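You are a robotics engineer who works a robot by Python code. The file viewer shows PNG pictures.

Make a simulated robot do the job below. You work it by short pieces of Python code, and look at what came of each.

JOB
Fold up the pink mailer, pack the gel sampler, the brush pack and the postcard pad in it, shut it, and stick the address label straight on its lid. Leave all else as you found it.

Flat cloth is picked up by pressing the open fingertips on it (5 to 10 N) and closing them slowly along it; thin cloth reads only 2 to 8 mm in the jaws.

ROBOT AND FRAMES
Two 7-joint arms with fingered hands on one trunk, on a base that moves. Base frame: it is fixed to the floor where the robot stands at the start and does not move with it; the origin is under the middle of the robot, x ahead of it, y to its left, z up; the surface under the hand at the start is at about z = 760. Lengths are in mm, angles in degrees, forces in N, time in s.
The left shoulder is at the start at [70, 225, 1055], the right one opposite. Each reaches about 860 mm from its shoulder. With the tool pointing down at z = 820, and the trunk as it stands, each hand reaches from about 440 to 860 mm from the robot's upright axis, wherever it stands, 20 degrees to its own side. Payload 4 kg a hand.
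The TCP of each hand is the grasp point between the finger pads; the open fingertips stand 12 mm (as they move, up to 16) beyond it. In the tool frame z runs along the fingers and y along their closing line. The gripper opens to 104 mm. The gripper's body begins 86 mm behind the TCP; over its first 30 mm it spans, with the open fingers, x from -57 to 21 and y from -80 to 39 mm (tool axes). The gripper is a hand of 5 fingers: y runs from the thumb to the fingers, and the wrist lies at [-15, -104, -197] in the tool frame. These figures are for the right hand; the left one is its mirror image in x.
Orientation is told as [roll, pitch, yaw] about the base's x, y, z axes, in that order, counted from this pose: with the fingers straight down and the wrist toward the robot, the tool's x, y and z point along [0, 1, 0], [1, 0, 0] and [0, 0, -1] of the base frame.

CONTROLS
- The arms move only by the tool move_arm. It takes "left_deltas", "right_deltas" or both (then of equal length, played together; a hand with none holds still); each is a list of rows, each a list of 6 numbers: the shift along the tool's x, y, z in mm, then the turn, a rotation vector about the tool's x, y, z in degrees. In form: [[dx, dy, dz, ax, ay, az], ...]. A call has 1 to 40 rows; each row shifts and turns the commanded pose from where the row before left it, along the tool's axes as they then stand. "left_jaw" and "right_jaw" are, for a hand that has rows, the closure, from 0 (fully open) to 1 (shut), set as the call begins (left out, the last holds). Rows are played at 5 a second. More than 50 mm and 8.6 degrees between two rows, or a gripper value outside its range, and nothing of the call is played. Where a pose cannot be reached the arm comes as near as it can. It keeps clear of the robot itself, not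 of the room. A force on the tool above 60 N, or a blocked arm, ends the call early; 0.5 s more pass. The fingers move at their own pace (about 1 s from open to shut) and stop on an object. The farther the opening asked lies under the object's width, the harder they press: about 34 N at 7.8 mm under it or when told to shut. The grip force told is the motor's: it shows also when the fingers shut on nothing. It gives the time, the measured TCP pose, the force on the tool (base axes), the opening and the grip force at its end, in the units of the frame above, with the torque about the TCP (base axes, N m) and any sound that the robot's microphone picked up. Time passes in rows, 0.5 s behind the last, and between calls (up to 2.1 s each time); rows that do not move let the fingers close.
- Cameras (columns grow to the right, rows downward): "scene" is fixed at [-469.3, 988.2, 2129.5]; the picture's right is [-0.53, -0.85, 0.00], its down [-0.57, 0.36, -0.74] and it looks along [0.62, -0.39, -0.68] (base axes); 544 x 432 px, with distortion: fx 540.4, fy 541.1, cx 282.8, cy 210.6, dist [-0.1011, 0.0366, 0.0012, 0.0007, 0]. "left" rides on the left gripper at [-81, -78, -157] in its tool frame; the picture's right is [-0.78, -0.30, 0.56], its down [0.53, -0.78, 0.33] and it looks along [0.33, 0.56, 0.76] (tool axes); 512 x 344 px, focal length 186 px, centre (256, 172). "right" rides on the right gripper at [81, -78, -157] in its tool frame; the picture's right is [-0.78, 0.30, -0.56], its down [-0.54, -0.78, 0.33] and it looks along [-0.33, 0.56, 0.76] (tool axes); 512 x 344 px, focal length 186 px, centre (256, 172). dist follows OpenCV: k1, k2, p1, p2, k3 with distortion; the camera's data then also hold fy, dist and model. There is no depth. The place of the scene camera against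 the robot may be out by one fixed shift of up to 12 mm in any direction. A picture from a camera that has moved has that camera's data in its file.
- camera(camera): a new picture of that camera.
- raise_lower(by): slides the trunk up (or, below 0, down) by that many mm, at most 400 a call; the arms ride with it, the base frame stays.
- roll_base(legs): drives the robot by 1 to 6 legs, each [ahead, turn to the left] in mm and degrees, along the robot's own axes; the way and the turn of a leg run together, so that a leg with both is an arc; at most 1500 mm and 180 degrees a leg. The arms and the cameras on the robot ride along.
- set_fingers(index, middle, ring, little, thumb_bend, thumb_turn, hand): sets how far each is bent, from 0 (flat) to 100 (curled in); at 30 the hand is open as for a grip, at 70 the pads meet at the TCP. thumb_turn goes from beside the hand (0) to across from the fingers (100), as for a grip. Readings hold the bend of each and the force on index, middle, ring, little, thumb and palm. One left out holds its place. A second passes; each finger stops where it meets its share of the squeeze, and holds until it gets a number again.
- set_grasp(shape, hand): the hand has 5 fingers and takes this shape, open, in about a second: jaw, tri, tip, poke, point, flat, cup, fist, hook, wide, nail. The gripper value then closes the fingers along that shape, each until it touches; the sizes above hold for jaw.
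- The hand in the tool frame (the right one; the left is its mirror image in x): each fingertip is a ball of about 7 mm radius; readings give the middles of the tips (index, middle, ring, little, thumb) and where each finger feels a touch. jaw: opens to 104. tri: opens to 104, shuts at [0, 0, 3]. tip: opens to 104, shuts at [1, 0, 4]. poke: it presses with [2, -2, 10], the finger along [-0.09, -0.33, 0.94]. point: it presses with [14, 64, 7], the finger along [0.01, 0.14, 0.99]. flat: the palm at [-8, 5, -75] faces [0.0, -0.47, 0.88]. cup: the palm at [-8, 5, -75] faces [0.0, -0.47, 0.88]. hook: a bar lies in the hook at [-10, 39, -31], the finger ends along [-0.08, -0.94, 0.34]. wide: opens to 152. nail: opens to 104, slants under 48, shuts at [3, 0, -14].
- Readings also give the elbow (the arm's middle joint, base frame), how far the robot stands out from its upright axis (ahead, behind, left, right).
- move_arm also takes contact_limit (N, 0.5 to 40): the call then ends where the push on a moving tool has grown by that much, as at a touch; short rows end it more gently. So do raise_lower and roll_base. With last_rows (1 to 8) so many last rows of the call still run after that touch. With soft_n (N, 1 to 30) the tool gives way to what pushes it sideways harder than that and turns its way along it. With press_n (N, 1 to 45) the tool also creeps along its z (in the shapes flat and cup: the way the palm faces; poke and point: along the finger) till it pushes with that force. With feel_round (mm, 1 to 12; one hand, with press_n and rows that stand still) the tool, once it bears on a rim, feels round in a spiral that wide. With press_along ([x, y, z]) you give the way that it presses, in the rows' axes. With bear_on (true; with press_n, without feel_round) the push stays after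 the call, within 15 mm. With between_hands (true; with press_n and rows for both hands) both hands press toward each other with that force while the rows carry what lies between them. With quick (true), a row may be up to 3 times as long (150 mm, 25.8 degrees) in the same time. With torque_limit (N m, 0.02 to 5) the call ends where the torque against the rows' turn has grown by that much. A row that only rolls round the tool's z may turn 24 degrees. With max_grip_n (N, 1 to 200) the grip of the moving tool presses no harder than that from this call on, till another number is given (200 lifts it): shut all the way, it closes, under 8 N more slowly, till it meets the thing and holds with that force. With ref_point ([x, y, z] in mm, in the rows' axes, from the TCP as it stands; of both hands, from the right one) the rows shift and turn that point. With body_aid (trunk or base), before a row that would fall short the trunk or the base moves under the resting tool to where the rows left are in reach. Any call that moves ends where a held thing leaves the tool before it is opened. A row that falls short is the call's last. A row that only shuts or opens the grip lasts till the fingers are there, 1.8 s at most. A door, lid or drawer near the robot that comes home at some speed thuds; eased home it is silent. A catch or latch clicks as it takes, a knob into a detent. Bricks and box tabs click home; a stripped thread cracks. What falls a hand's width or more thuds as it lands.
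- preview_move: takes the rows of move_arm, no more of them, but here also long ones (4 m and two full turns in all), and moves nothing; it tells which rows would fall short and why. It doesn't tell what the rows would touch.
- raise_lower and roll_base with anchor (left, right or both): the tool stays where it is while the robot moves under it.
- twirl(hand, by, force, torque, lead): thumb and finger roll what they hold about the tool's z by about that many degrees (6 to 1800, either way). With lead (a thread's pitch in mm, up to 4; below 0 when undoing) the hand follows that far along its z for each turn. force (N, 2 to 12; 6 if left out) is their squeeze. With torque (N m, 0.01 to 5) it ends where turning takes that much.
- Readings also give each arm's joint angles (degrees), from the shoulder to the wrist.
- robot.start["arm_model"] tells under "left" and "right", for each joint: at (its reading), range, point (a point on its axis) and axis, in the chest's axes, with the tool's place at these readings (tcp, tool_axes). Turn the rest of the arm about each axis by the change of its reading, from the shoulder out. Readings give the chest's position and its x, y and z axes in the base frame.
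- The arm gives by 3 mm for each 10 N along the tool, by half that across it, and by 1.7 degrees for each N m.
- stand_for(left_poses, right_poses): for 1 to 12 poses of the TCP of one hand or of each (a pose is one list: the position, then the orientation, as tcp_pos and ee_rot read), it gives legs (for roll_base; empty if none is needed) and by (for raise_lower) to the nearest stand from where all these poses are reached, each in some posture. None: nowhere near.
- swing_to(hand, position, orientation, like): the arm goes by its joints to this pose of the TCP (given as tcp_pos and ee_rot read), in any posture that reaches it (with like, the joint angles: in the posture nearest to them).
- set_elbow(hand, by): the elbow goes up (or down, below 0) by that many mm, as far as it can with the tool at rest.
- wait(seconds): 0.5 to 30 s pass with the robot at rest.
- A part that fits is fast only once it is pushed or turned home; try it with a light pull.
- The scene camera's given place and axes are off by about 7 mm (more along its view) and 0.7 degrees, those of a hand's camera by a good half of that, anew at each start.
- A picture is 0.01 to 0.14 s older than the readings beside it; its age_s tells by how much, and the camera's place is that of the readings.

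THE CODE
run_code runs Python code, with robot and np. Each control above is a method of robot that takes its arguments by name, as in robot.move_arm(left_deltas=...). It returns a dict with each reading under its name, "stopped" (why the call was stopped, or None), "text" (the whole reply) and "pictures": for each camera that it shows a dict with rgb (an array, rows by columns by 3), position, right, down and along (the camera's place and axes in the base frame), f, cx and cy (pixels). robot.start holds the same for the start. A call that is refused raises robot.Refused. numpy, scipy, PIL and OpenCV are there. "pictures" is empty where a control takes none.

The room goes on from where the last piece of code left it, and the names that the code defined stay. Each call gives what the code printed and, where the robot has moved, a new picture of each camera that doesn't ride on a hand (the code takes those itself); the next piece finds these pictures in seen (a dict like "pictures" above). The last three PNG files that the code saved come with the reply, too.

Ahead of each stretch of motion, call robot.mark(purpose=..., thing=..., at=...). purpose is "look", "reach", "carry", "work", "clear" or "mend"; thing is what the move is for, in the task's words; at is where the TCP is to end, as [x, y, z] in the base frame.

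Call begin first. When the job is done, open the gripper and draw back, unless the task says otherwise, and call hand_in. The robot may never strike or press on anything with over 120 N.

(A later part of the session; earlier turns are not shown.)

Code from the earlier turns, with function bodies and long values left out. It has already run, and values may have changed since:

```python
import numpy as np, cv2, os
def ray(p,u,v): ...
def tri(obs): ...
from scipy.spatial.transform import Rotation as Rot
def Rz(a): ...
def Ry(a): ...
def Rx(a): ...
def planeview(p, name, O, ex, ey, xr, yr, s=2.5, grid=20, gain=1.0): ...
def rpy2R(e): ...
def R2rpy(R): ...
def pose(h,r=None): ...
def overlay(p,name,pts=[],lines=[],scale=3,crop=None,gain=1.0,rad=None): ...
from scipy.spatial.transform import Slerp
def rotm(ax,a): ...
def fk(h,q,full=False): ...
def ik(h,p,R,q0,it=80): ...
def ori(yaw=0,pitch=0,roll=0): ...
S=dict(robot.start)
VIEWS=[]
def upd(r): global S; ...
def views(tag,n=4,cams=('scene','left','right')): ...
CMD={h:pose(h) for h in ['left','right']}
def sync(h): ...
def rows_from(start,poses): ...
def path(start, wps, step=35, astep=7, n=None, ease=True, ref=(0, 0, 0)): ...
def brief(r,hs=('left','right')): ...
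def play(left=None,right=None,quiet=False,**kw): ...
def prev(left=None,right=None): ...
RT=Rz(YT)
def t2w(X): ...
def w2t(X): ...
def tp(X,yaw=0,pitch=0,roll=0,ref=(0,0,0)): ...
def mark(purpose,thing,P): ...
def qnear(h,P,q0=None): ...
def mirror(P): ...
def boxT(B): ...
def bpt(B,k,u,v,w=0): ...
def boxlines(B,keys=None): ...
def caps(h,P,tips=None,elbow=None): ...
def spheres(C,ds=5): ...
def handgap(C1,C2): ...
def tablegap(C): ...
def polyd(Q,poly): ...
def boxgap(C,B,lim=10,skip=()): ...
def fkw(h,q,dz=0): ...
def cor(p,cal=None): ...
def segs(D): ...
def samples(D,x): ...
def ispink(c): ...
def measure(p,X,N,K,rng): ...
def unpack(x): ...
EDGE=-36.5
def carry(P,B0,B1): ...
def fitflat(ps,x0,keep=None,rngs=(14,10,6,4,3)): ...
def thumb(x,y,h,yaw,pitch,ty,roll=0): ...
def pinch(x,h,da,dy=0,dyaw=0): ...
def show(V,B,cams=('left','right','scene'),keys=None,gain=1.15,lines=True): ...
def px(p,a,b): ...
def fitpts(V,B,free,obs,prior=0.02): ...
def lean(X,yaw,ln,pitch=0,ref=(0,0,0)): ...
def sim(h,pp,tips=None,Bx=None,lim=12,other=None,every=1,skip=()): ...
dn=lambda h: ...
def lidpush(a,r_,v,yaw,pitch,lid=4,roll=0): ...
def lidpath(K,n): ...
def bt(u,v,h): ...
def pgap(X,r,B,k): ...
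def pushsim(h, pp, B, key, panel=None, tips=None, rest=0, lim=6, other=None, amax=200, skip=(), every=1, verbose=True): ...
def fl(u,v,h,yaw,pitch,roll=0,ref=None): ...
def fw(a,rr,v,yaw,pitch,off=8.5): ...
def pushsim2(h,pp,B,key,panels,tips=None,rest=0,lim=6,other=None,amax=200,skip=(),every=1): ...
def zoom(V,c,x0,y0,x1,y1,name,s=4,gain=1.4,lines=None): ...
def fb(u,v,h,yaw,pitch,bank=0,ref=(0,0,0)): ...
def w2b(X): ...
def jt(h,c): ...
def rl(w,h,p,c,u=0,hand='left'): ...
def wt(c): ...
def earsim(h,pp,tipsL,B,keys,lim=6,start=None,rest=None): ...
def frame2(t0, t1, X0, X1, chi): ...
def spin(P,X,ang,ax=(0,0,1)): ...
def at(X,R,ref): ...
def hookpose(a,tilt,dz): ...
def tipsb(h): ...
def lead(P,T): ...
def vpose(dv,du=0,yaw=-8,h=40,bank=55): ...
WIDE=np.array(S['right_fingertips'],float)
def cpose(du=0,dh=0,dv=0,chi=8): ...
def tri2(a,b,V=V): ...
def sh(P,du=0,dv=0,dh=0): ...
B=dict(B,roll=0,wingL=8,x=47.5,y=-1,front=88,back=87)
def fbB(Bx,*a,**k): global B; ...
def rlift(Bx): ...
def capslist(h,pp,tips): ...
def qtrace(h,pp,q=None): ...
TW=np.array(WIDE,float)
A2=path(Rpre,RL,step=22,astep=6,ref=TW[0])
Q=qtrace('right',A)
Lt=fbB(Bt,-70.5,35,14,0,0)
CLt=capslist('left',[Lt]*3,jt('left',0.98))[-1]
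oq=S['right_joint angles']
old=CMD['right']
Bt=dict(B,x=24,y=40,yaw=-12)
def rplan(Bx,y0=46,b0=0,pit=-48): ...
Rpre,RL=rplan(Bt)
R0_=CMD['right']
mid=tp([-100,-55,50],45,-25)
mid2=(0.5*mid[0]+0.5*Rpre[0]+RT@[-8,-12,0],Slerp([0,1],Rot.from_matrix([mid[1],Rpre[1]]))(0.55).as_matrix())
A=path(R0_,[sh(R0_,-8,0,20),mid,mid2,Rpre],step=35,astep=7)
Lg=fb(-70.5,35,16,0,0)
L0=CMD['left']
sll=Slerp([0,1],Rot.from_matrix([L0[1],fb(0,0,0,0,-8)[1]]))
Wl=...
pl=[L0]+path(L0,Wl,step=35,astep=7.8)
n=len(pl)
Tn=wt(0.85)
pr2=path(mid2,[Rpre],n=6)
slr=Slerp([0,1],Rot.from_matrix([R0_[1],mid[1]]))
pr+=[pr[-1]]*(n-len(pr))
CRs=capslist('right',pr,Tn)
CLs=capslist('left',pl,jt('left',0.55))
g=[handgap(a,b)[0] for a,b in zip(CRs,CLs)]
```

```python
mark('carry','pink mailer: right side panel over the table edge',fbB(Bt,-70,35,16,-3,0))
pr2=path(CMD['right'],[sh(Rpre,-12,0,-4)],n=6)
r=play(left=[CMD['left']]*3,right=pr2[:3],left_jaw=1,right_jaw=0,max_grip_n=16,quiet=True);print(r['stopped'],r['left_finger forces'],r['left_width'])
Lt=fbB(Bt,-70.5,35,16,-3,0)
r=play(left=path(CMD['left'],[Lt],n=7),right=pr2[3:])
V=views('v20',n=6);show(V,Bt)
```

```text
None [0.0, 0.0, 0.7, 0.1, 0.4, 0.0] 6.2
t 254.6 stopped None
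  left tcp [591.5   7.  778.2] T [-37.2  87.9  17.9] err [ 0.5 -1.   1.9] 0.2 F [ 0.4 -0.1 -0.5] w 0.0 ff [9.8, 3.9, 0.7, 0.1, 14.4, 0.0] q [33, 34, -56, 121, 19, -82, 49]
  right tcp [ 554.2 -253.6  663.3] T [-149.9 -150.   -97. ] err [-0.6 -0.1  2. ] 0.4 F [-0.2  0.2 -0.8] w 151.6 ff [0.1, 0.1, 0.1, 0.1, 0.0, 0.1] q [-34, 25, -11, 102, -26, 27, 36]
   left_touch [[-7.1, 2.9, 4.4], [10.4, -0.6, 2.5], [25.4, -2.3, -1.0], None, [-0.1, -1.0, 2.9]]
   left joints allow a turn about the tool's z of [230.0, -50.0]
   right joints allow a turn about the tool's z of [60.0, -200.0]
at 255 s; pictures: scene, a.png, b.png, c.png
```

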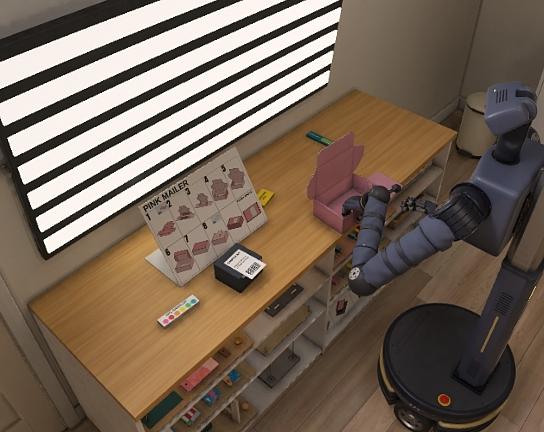

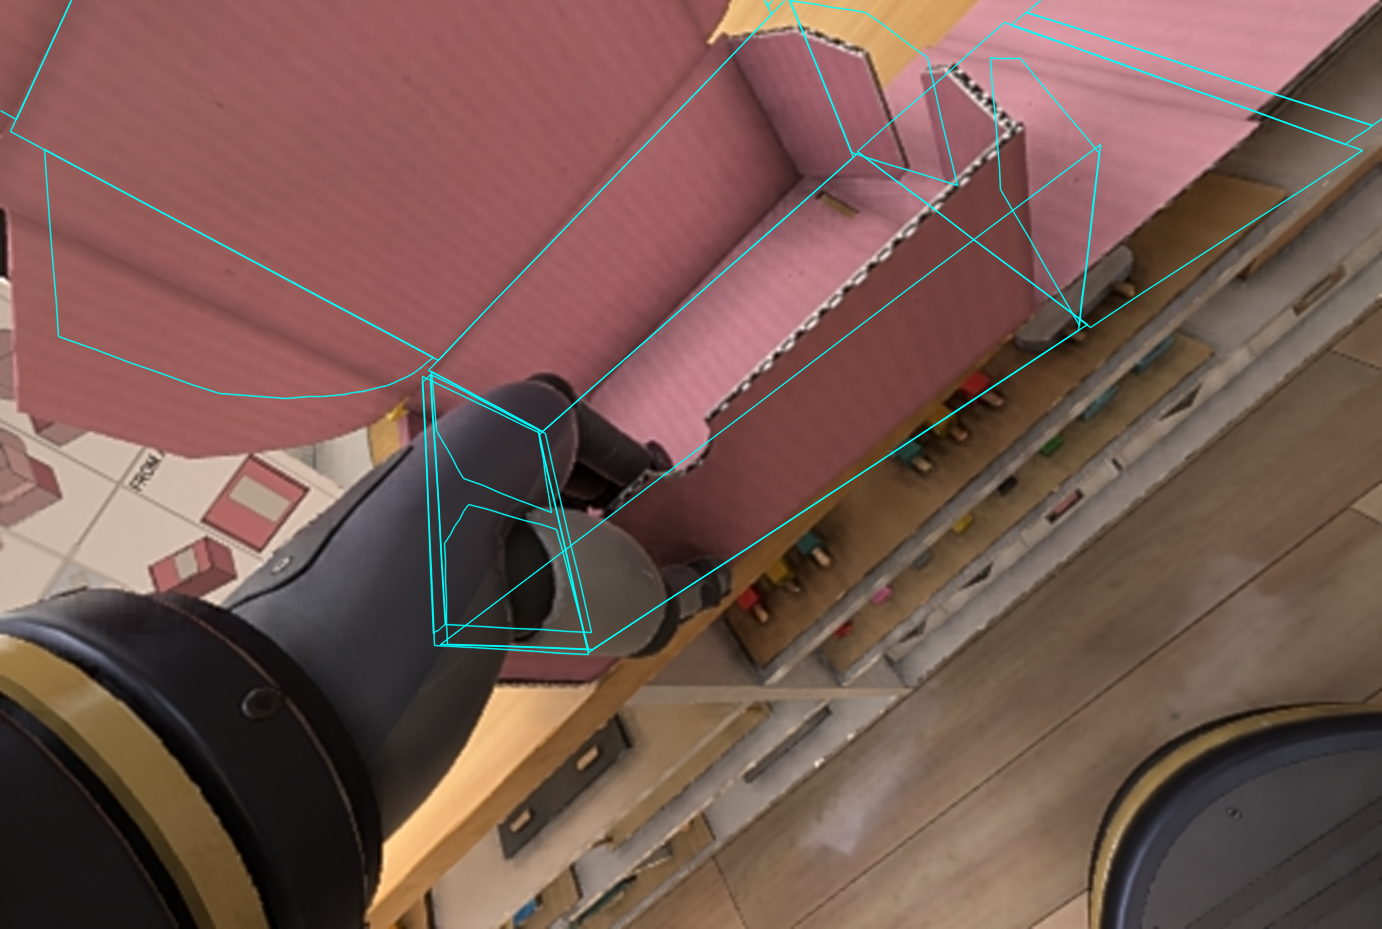

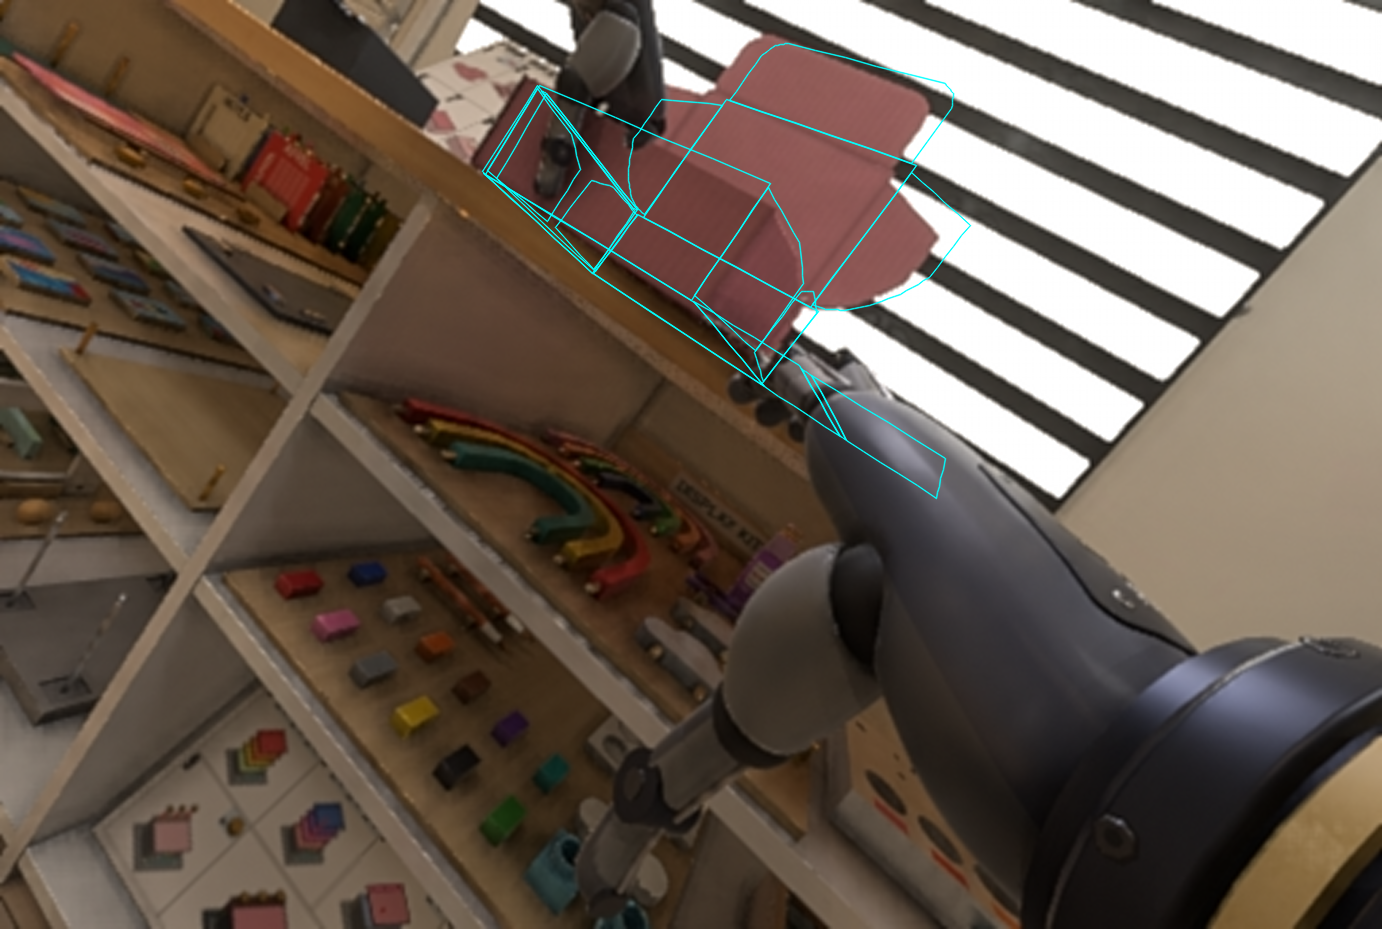

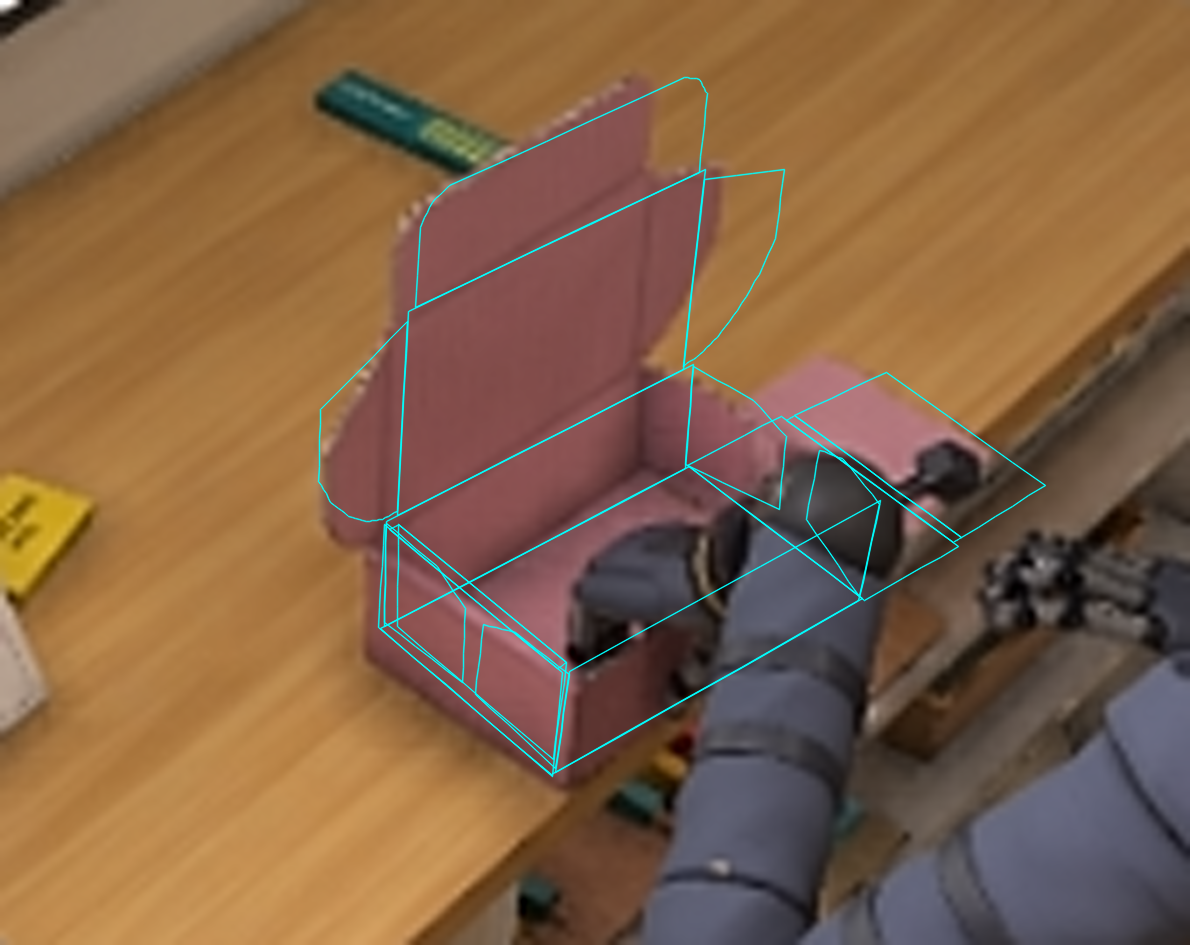

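```python
P0=CMD['left'];P1=spin((P0[0]+RT@[2,3,0],P0[1]),P0[0]+RT@[2,3,0],-7.5);P2=(P1[0]+[0,0,-12],P1[1])
r=play(left=path(P0,[P1],n=3,ease=False)+[P1]+path(P1,[P2],n=2,ease=False))
V=views('v21',n=6);show(V,Bt)
```

```text
t 256.2 stopped None
  left tcp [592.9   9.9 777.2] T [-35.   90.3  16.9] err [ 0.7 -1.6 12.9] 0.9 F [-2.5  2.5 18.2] w 0.0 ff [12.1, 4.9, 0.2, 0.0, 20.0, 0.1] q [33, 37, -56, 120, 24, -75, 42]
  right tcp [ 553.7 -253.7  663.1] T [-150.4 -149.9  -97.2] err [-1.1 -0.1  1.8] 0.4 F [-0.2  1.   0.1] w 151.6 ff [0.0, 0.1, 0.0, 0.0, 0.0, 0.0] q [-34, 24, -11, 102, -26, 27, 36]
   left_touch [[-6.7, 2.3, 3.9], [10.0, -1.6, 3.5], None, None, [-0.6, -0.7, 3.1]]
   left joints allow a turn about the tool's z of [220.0, -60.0]
at 256 s; pictures: scene, a.png, b.png, c.png
```

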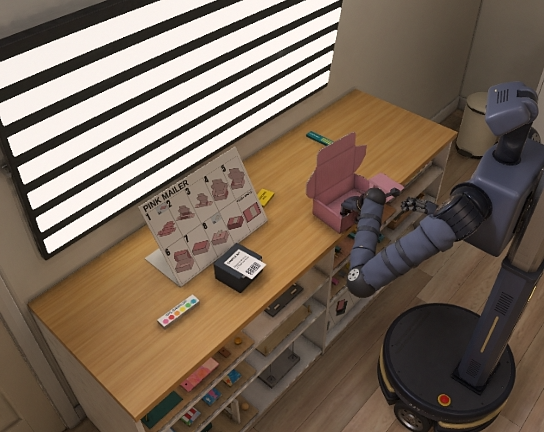

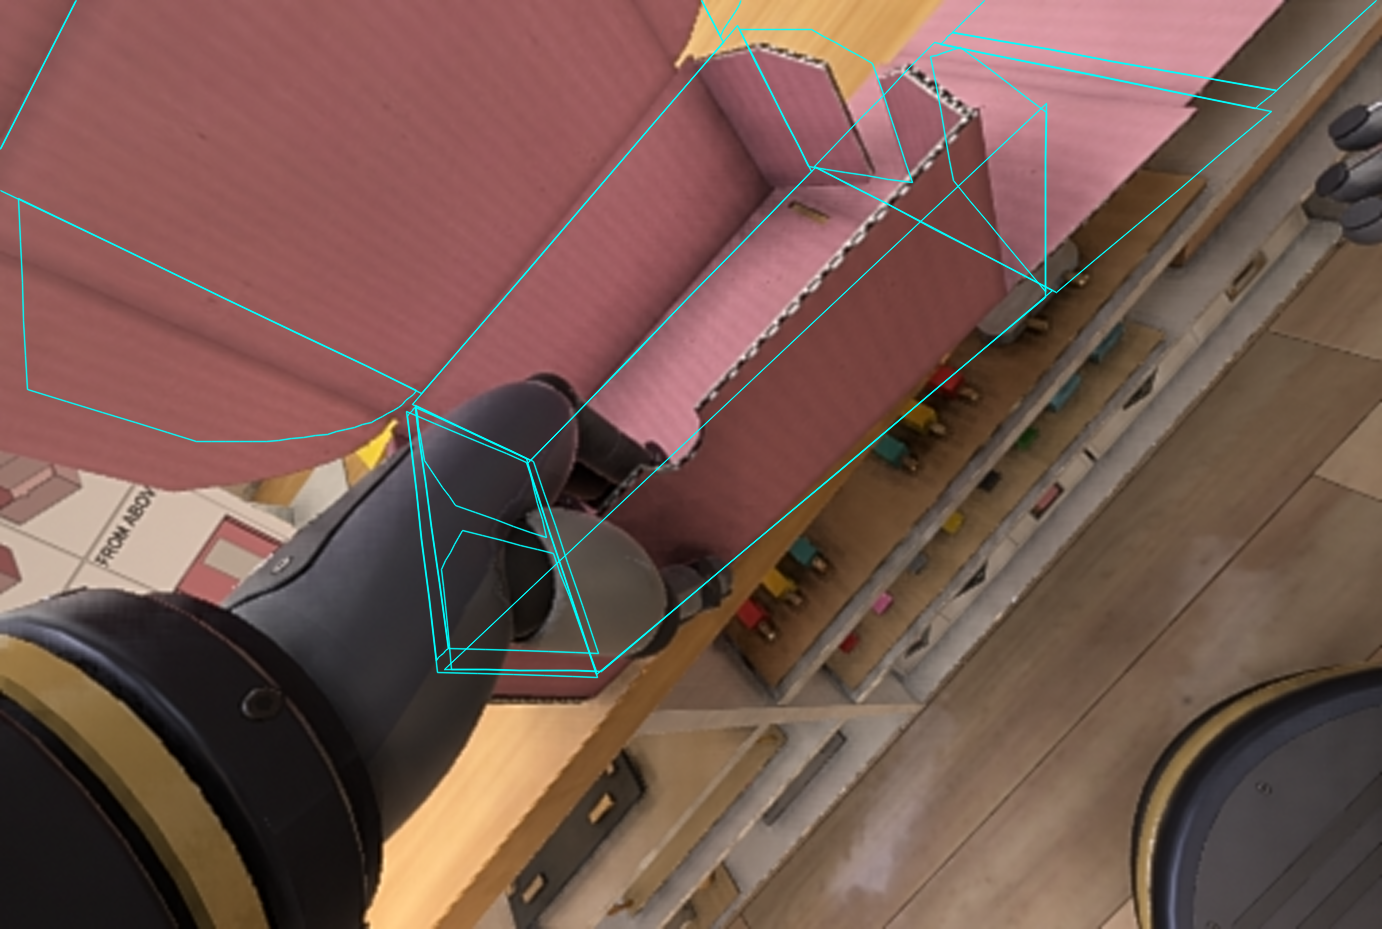

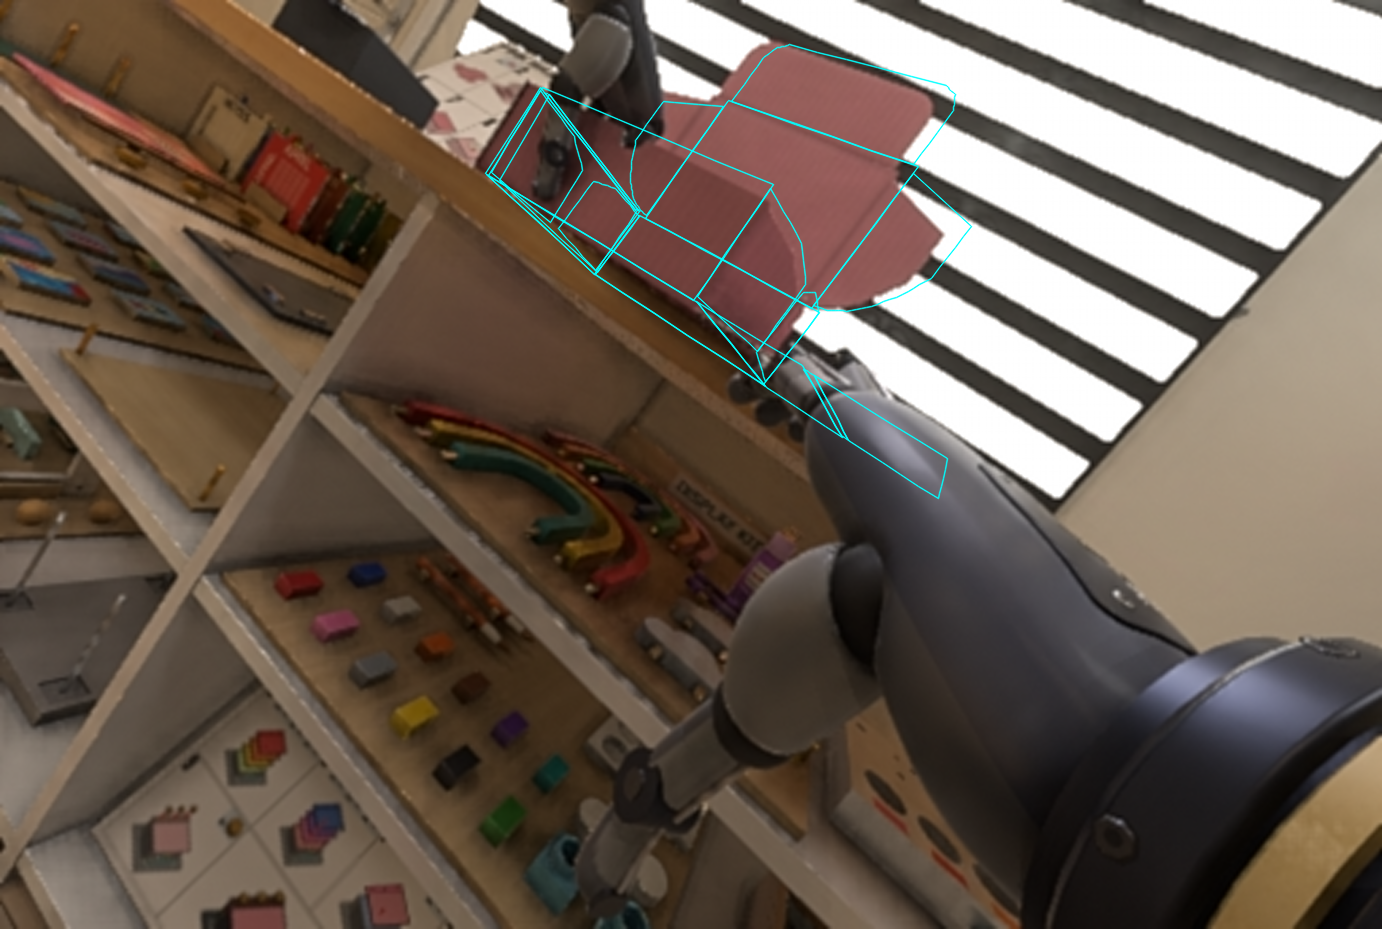

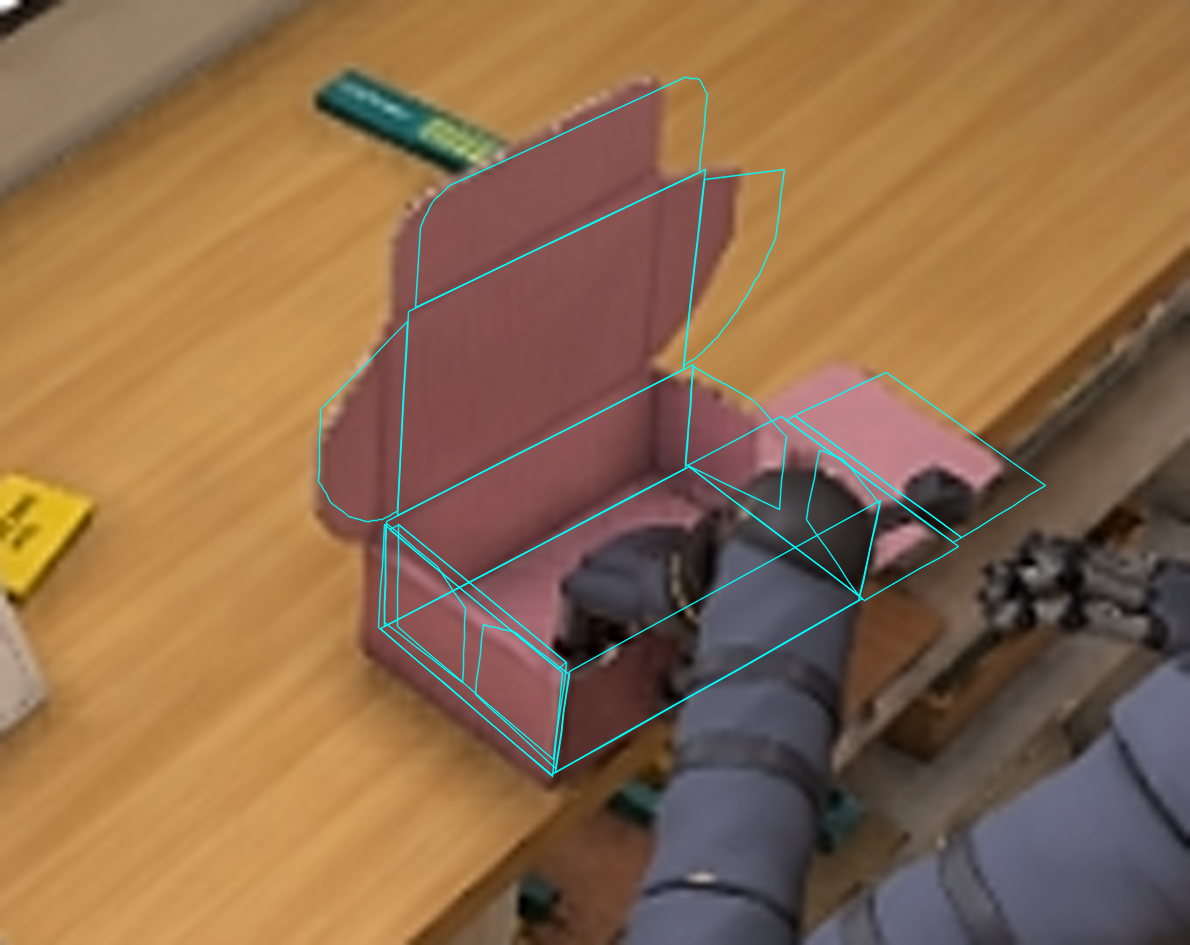

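```python
obs=[('left','back',141.4,-109.8,693,60),('left','base',69,-109.8,775,187),('left','front',-142.4,-109.8,977,110),('left','base',-70.3,-112.7,1010,293),('left','sideR',-70.3,-186,1198,108),('left','earBR',124,-174,826,63),('left','earFR',-137,-151,905,68),('left','lid',141.4,102,400,420),
('scene','back',141.4,-109.8,655,370),('scene','base',69,-109.8,655,466),('scene','innerR',63,-263.5,840,360),('scene','wingR',248,-165,742,170),('scene','innerR',-63,-263.5,1005,467),('scene','base',-70.3,112.7,550,786),('scene','base',70.3,112.7,365,650),('right','wingR',248,-165,943,237),('right','front',-142.4,109.8,527,80)]
B=fitpts(V,dict(Bt,z=1),['x','y','yaw','roll','pitch','front','back','lid','earBR','earFR','wingR'],obs)
show(V,B)
for v in (35,-112,-166,-180,-200,-230): print(v,round((EDGE-B['x']+v*np.sin(np.radians(B['yaw'])))/np.cos(np.radians(B['yaw'])),1))
print(tipsb('right'),tipsb('left'))
```

```text
{'x': 27.8, 'y': 50.9, 'yaw': -7.8, 'roll': -0.4, 'pitch': 0.4, 'front': 89.1, 'back': 84.4, 'lid': 1.9, 'earBR': 74.2, 'earFR': 71.2, 'wingR': -0.1} res [-0.6, -0.8, 0.3, 1.4, 0.1, 0.6, 1.4, -0.8, -0.3, 1.7, 0.1, 0.1, -0.7, -1.0, 1.5, 0.3, -0.3, -0.8, -0.5, 0.7, -0.0, 0.4, -1.8, -1.2, 0.6, 0.1, 0.3, 0.3, -0.3, -0.2, 0.9, -0.9, 2.0, -0.3]
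35 -69.7
-112 -49.7
-166 -42.3
-180 -40.4
-200 -37.7
-230 -33.6
[[-120.2, -188.5, -26.5], [-109.2, -200.5, -27.0], [-99.0, -214.7, -24.2], [-101.1, -241.0, -13.0], [-198.2, -267.6, -149.3]] [[-61.9, 23.3, 12.8], [-60.7, 40.2, 14.3], [-59.5, 57.1, 17.7], [-54.9, 71.6, 29.0], [-73.6, 31.1, 14.3]]
at 256 s; pictures: a.png, b.png, c.png
```

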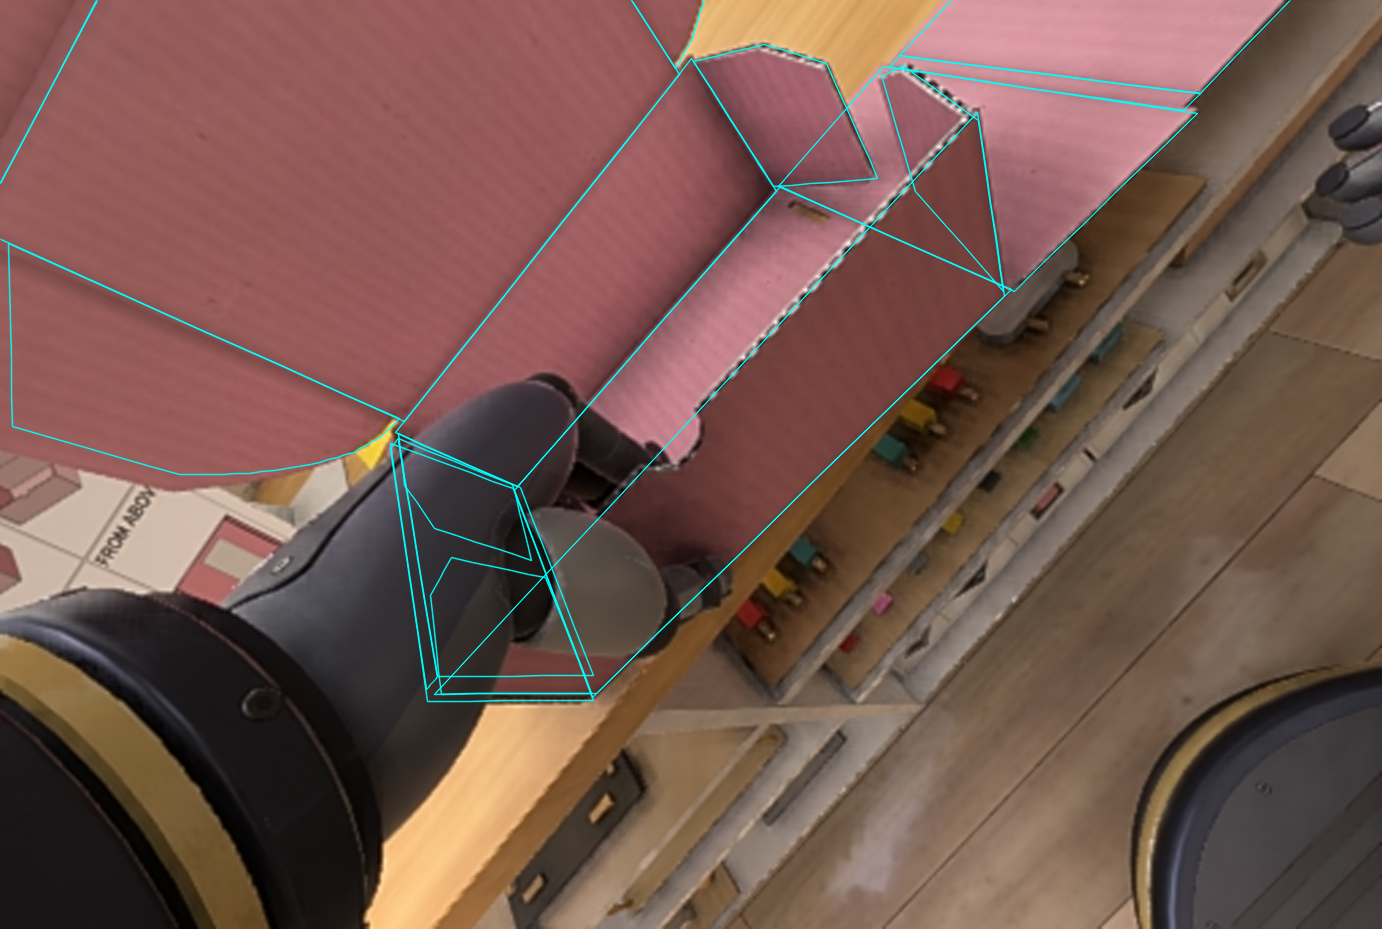

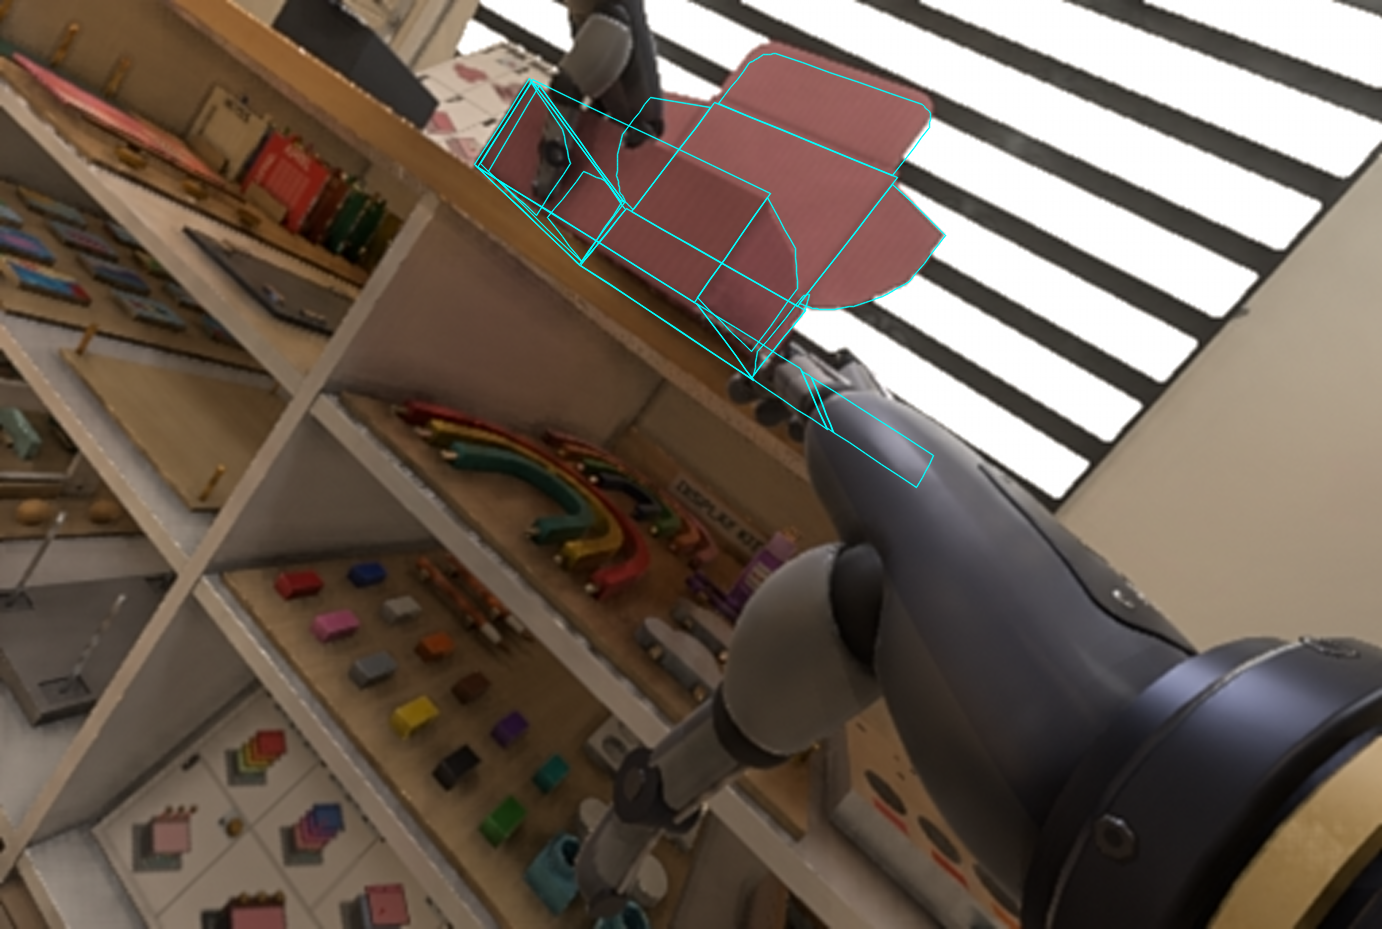

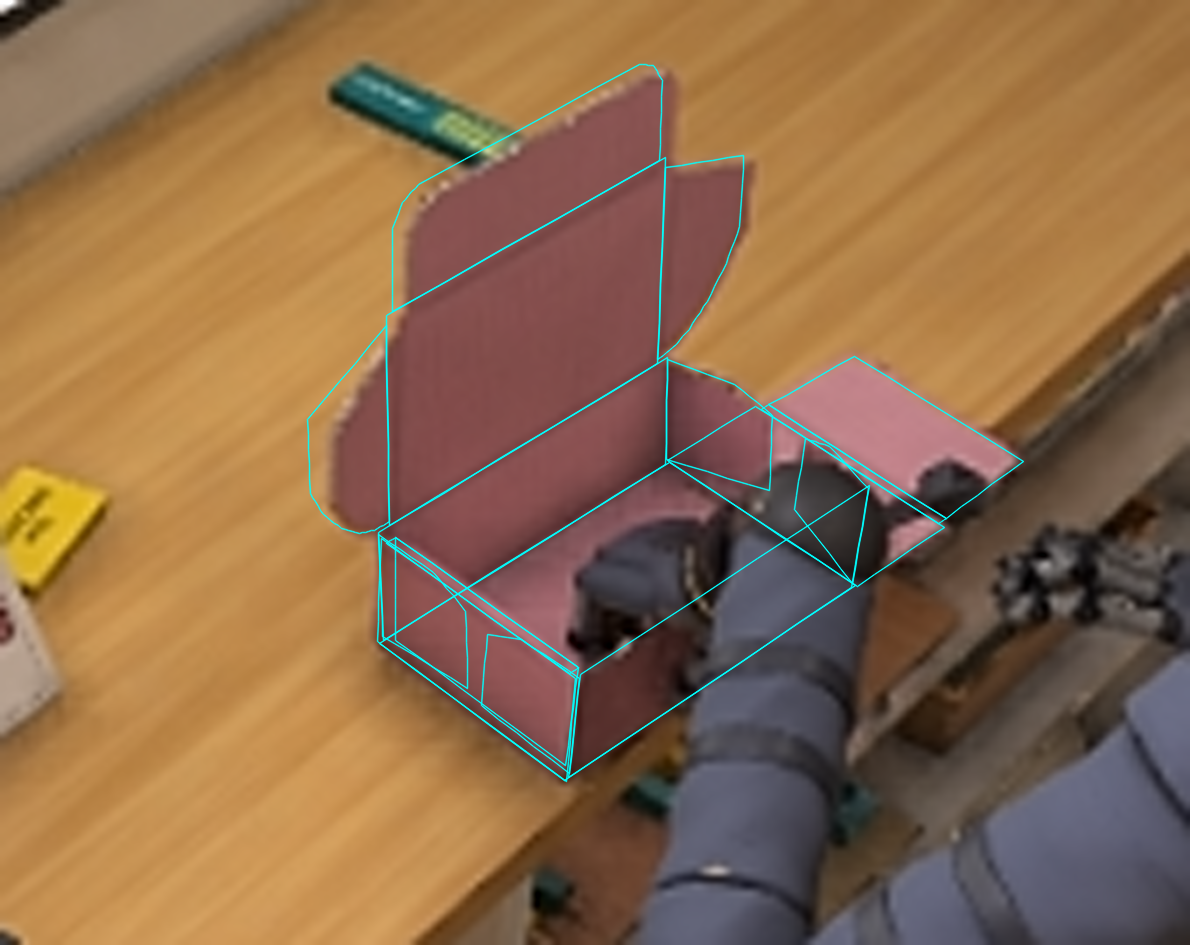

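```python
def vw(tag): return [v for v in VIEWS if v['tag']==tag][-1]
def intool(tag,cam,h,pts):
    Vv=vw(tag);C=cor(Vv[cam]);p,R=pose(h,Vv['S']);o=[]
    for a,b,x in pts:
        q=np.array([(a+.5)/2.7-.5,(b+.5)/2.7-.5]);d=R.T@ray(C,*q);c=R.T@(C['position']-p);t=(x-c[0])/d[0];o.append(np.round(c+t*d,1).tolist())
    print(tag,Vv['S'][h+'_fingertips'][0],Vv['S'][h+'_fingertips'][4],Vv['S'][h+'_bend'],o)
intool('v8','left','right',[(648,173,15),(682,305,14),(698,345,6),(843,252,7),(905,85,3),(776,325,0)])
intool('v18','left','right',[(787,210,8),(728,411,15),(727,475,14)])
intool('v13b','left','right',[(633,325,15),(657,425,14),(645,0,8),(705,70,10),(697,60,10),(665,290,10)])
intool('v18','right','left',[(563,460,-7),(598,385,-3)])
```

```text
v8 [5.2, 10.0, 2.9] [-0.5, -15.5, 2.1] [69.0, 67.0, 65.0, 65.0, 61.0, 100.0] [[15.0, 28.7, -32.3], [14.0, 19.8, -9.3], [6.0, 10.5, 4.1], [7.0, -25.7, -15.7], [3.0, -34.2, -47.9], [0.0, -16.0, 4.5]]
v18 [6.7, 19.7, 5.4] [0.1, -19.7, 3.4] [59.0, 61.0, 61.0, 61.0, 61.0, 100.0] [[8.0, 27.4, -79.8], [15.0, 33.7, -33.1], [14.0, 27.7, -8.2]]
v13b [7.8, 14.2, 4.2] [-0.9, -14.8, 3.4] [64.0, 65.0, 65.0, 65.0, 65.0, 100.0] [[15.0, 29.1, -33.0], [14.0, 21.0, -7.6], [8.0, 28.8, -78.0], [10.0, 19.3, -71.7], [10.0, 20.8, -72.7], [10.0, 21.4, -37.5]]
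v18 [-7.0, 31.5, 4.2] [0.3, -31.0, 2.9] [52.0, 52.0, 52.0, 52.0, 52.0, 100.0] [[-7.0, -40.4, -16.2], [-3.0, -43.9, -50.4]]
at 256 s; pictures: none, as the robot has not moved
```

```python
B=dict(B,roll=0,pitch=0,wingL=8,lid=3.5)
spec=[(-84,-172,-22,27,-48,-3),(-62.5,-168,-18,24,-48,-6),(-62,-168,10,30,-48,-10),(-59,-168,46,52,-48,-12),(-47,-168,84,70,-42,-8),(-30,-150,114,82,-34,-3),(-16,-128,127,89,-28,0)]
RL=[fb(*s,ref=TW[0]) for s in spec]
pp=path(CMD['right'],RL,step=24,astep=6.5,ref=TW[0]);print(len(pp))
CLt=caps('left',pose('left'),None,S['left_elbow'])
out=pushsim2('right',pp,dict(B,sideR=0,earFR=90,earBR=90),'sideR',('sideR','spineR','innerR'),tips=TW,other=CLt,amax=95)
prev(right=pp)
```

```text
18
0 sideR 0 f3 innerR [ -99 -239] d30 | [-34  22 -10 102 -25  26  34] e0 tab 51.1 f2  hands 204.6 f0 f0
1 sideR 0 f2 innerR [ -87 -209] d24 | [-35  17  -9 103 -26  22  30] e0 tab 43.3 f2  hands 197 f0 f0
2 sideR 0 f3 innerR [ -84 -230] d14 | [-35  11  -8 104 -26  19  26] e0 tab 30.9 f2  hands 188.4 f0 f0
3 sideR 2 f3 innerR [ -67 -224] d1 | [-33   6  -8 104 -27  16  21] e0 tab 11.7 f2  hands 181 f0 f0
4 sideR 9 f3 innerR [ -59 -222] d1 | [-32   8  -8 106 -27  14  21] e0 tab 3.7 f2  hands 178 f0 f0
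5 sideR 21 f0 sideR [ -62 -168] d1 | [-31  16 -11 110 -26  10  23] e0 tab 10.6 f1  hands 173.2 f0 f0p
6 sideR 30 f0 sideR [ -61 -171] d0 | [-28  24 -13 111 -24  10  27] e0 tab 19.3 f1  hands 171.2 f0 f0p
7 sideR 37 f0 sideR [ -61 -175] d0 | [-25  32 -16 110 -22  12  30] e0 tab 27 f1  hands 170.2 f0 f0p
8 sideR 43 f0 sideR [ -60 -179] d1 | [-21  39 -19 110 -20  15  34] e0 tab 34.8 f1  hands 169.5 f0 f0p
9 sideR 48 f0 sideR [ -59 -185] d0 | [-17  46 -23 109 -19  17  38] e0 tab 43.9 f0  hands 169.1 f0 f0p
10 sideR 54 f0 innerR [ -56 -193] d1 | [-10  53 -28 109 -18  18  44] e0 tab 54.2 f0  hands 167 f0 palm
11 sideR 58 f0 innerR [ -52 -202] d0 | [ -1  59 -36 108 -18  21  50] e0 tab 46.5 thumb  hands 165.3 f0 palm
12 sideR 62 f0 innerR [ -47 -212] d1 | [  9  63 -44 106 -20  25  58] e0 tab 35.3 thumb  hands 164.2 f0 palm
13 sideR 67 f0 innerR [ -41 -221] d0 | [ 22  66 -53 106 -25  27  69] e0 tab 25.1 thumb  hands 160.2 f0 palm
14 sideR 74 f0 innerR [ -34 -228] d2 | [ 34  66 -61 104 -32  31  80] e0 tab 16.2 thumb  hands 152.8 f0 palm
15 sideR 79 f0 innerR [ -26 -234] d0 | [ 44  64 -67 101 -38  37  90] e0 tab 23.4 thumb  hands 144.9 f0 palm
16 sideR 85 f1 innerR [  -2 -237] d1 | [ 50  61 -70  99 -43  41  97] e0 tab 36.1 thumb  hands 136.7 f0 palm
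17 sideR 88 f1 innerR [   1 -238] d1 | [ 53  59 -72  97 -44  44 100] e0 tab 42.2 thumb  hands 132.2 f0 palm
preview 18 rows: every row is in reach
right fingertips at the last pose, as now bent (base frame): [[670.0, -138.0, 889.0], [687.0, -134.0, 887.0], [704.0, -134.0, 891.0], [724.0, -145.0, 907.0], [698.0, -282.0, 811.0]]
at 256 s; pictures: scene
```

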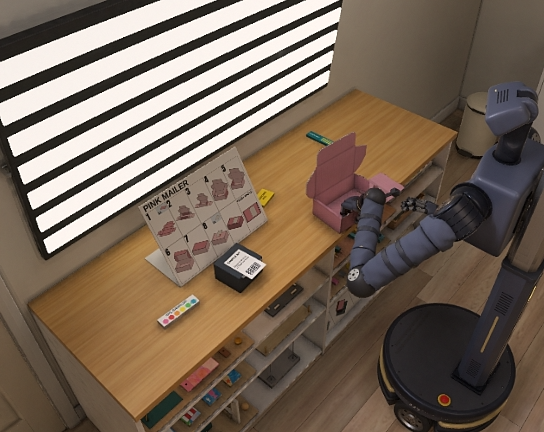

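```python
spec=[(-84,-172,-24,27,-48,-3),(-64,-168,-20,23,-48,-4),(-63.5,-168,10,28,-48,-9),(-59,-168,46,52,-48,-12),(-47,-168,84,70,-42,-8),(-30,-150,114,82,-34,-3),(-16,-128,127,89,-28,0)]
RL=[fb(*s,ref=TW[0]) for s in spec]
pp=path(CMD['right'],RL,step=24,astep=6.5,ref=TW[0])
mark('work','pink mailer: fold up the right side wall',pp[-1])
r=play(right=pp[:10])
print(tipsb('right'))
V=views('v22',n=4);show(V,dict(B,sideR=48))
```

```text
t 259.4 stopped None
  left tcp [595.6  12.4 775.8] T [-31.6  91.9  15.5] err [ 4.  -0.  11.5] 1.0 F [ 2.8  2.2 13.5] w 0.5 ff [15.2, 4.1, 0.0, 0.0, 15.6, 0.1] q [33, 37, -56, 120, 24, -75, 42]
  right tcp [ 631.9 -233.5  740.3] T [ -69.7 -153.8  -20. ] err [0.7 0.3 1.6] 0.1 F [ 0.3 -0.3 -0.1] w 151.7 ff [0.1, 0.0, 0.0, 0.0, 0.1, 0.1] q [-19, 42, -19, 109, -27, 18, 44]
   left_touch [[-8.6, 7.0, 5.0], [10.0, -0.9, 3.5], None, None, [-0.7, 0.4, 1.5]]
   right joints allow a turn about the tool's z of [80.0, -210.0]
[[-57.3, -167.9, 47.9], [-44.3, -178.1, 51.6], [-33.4, -189.1, 57.5], [-32.4, -213.9, 71.6], [-100.9, -275.0, -70.7]]
at 259 s; pictures: scene, a.png, b.png, c.png
```

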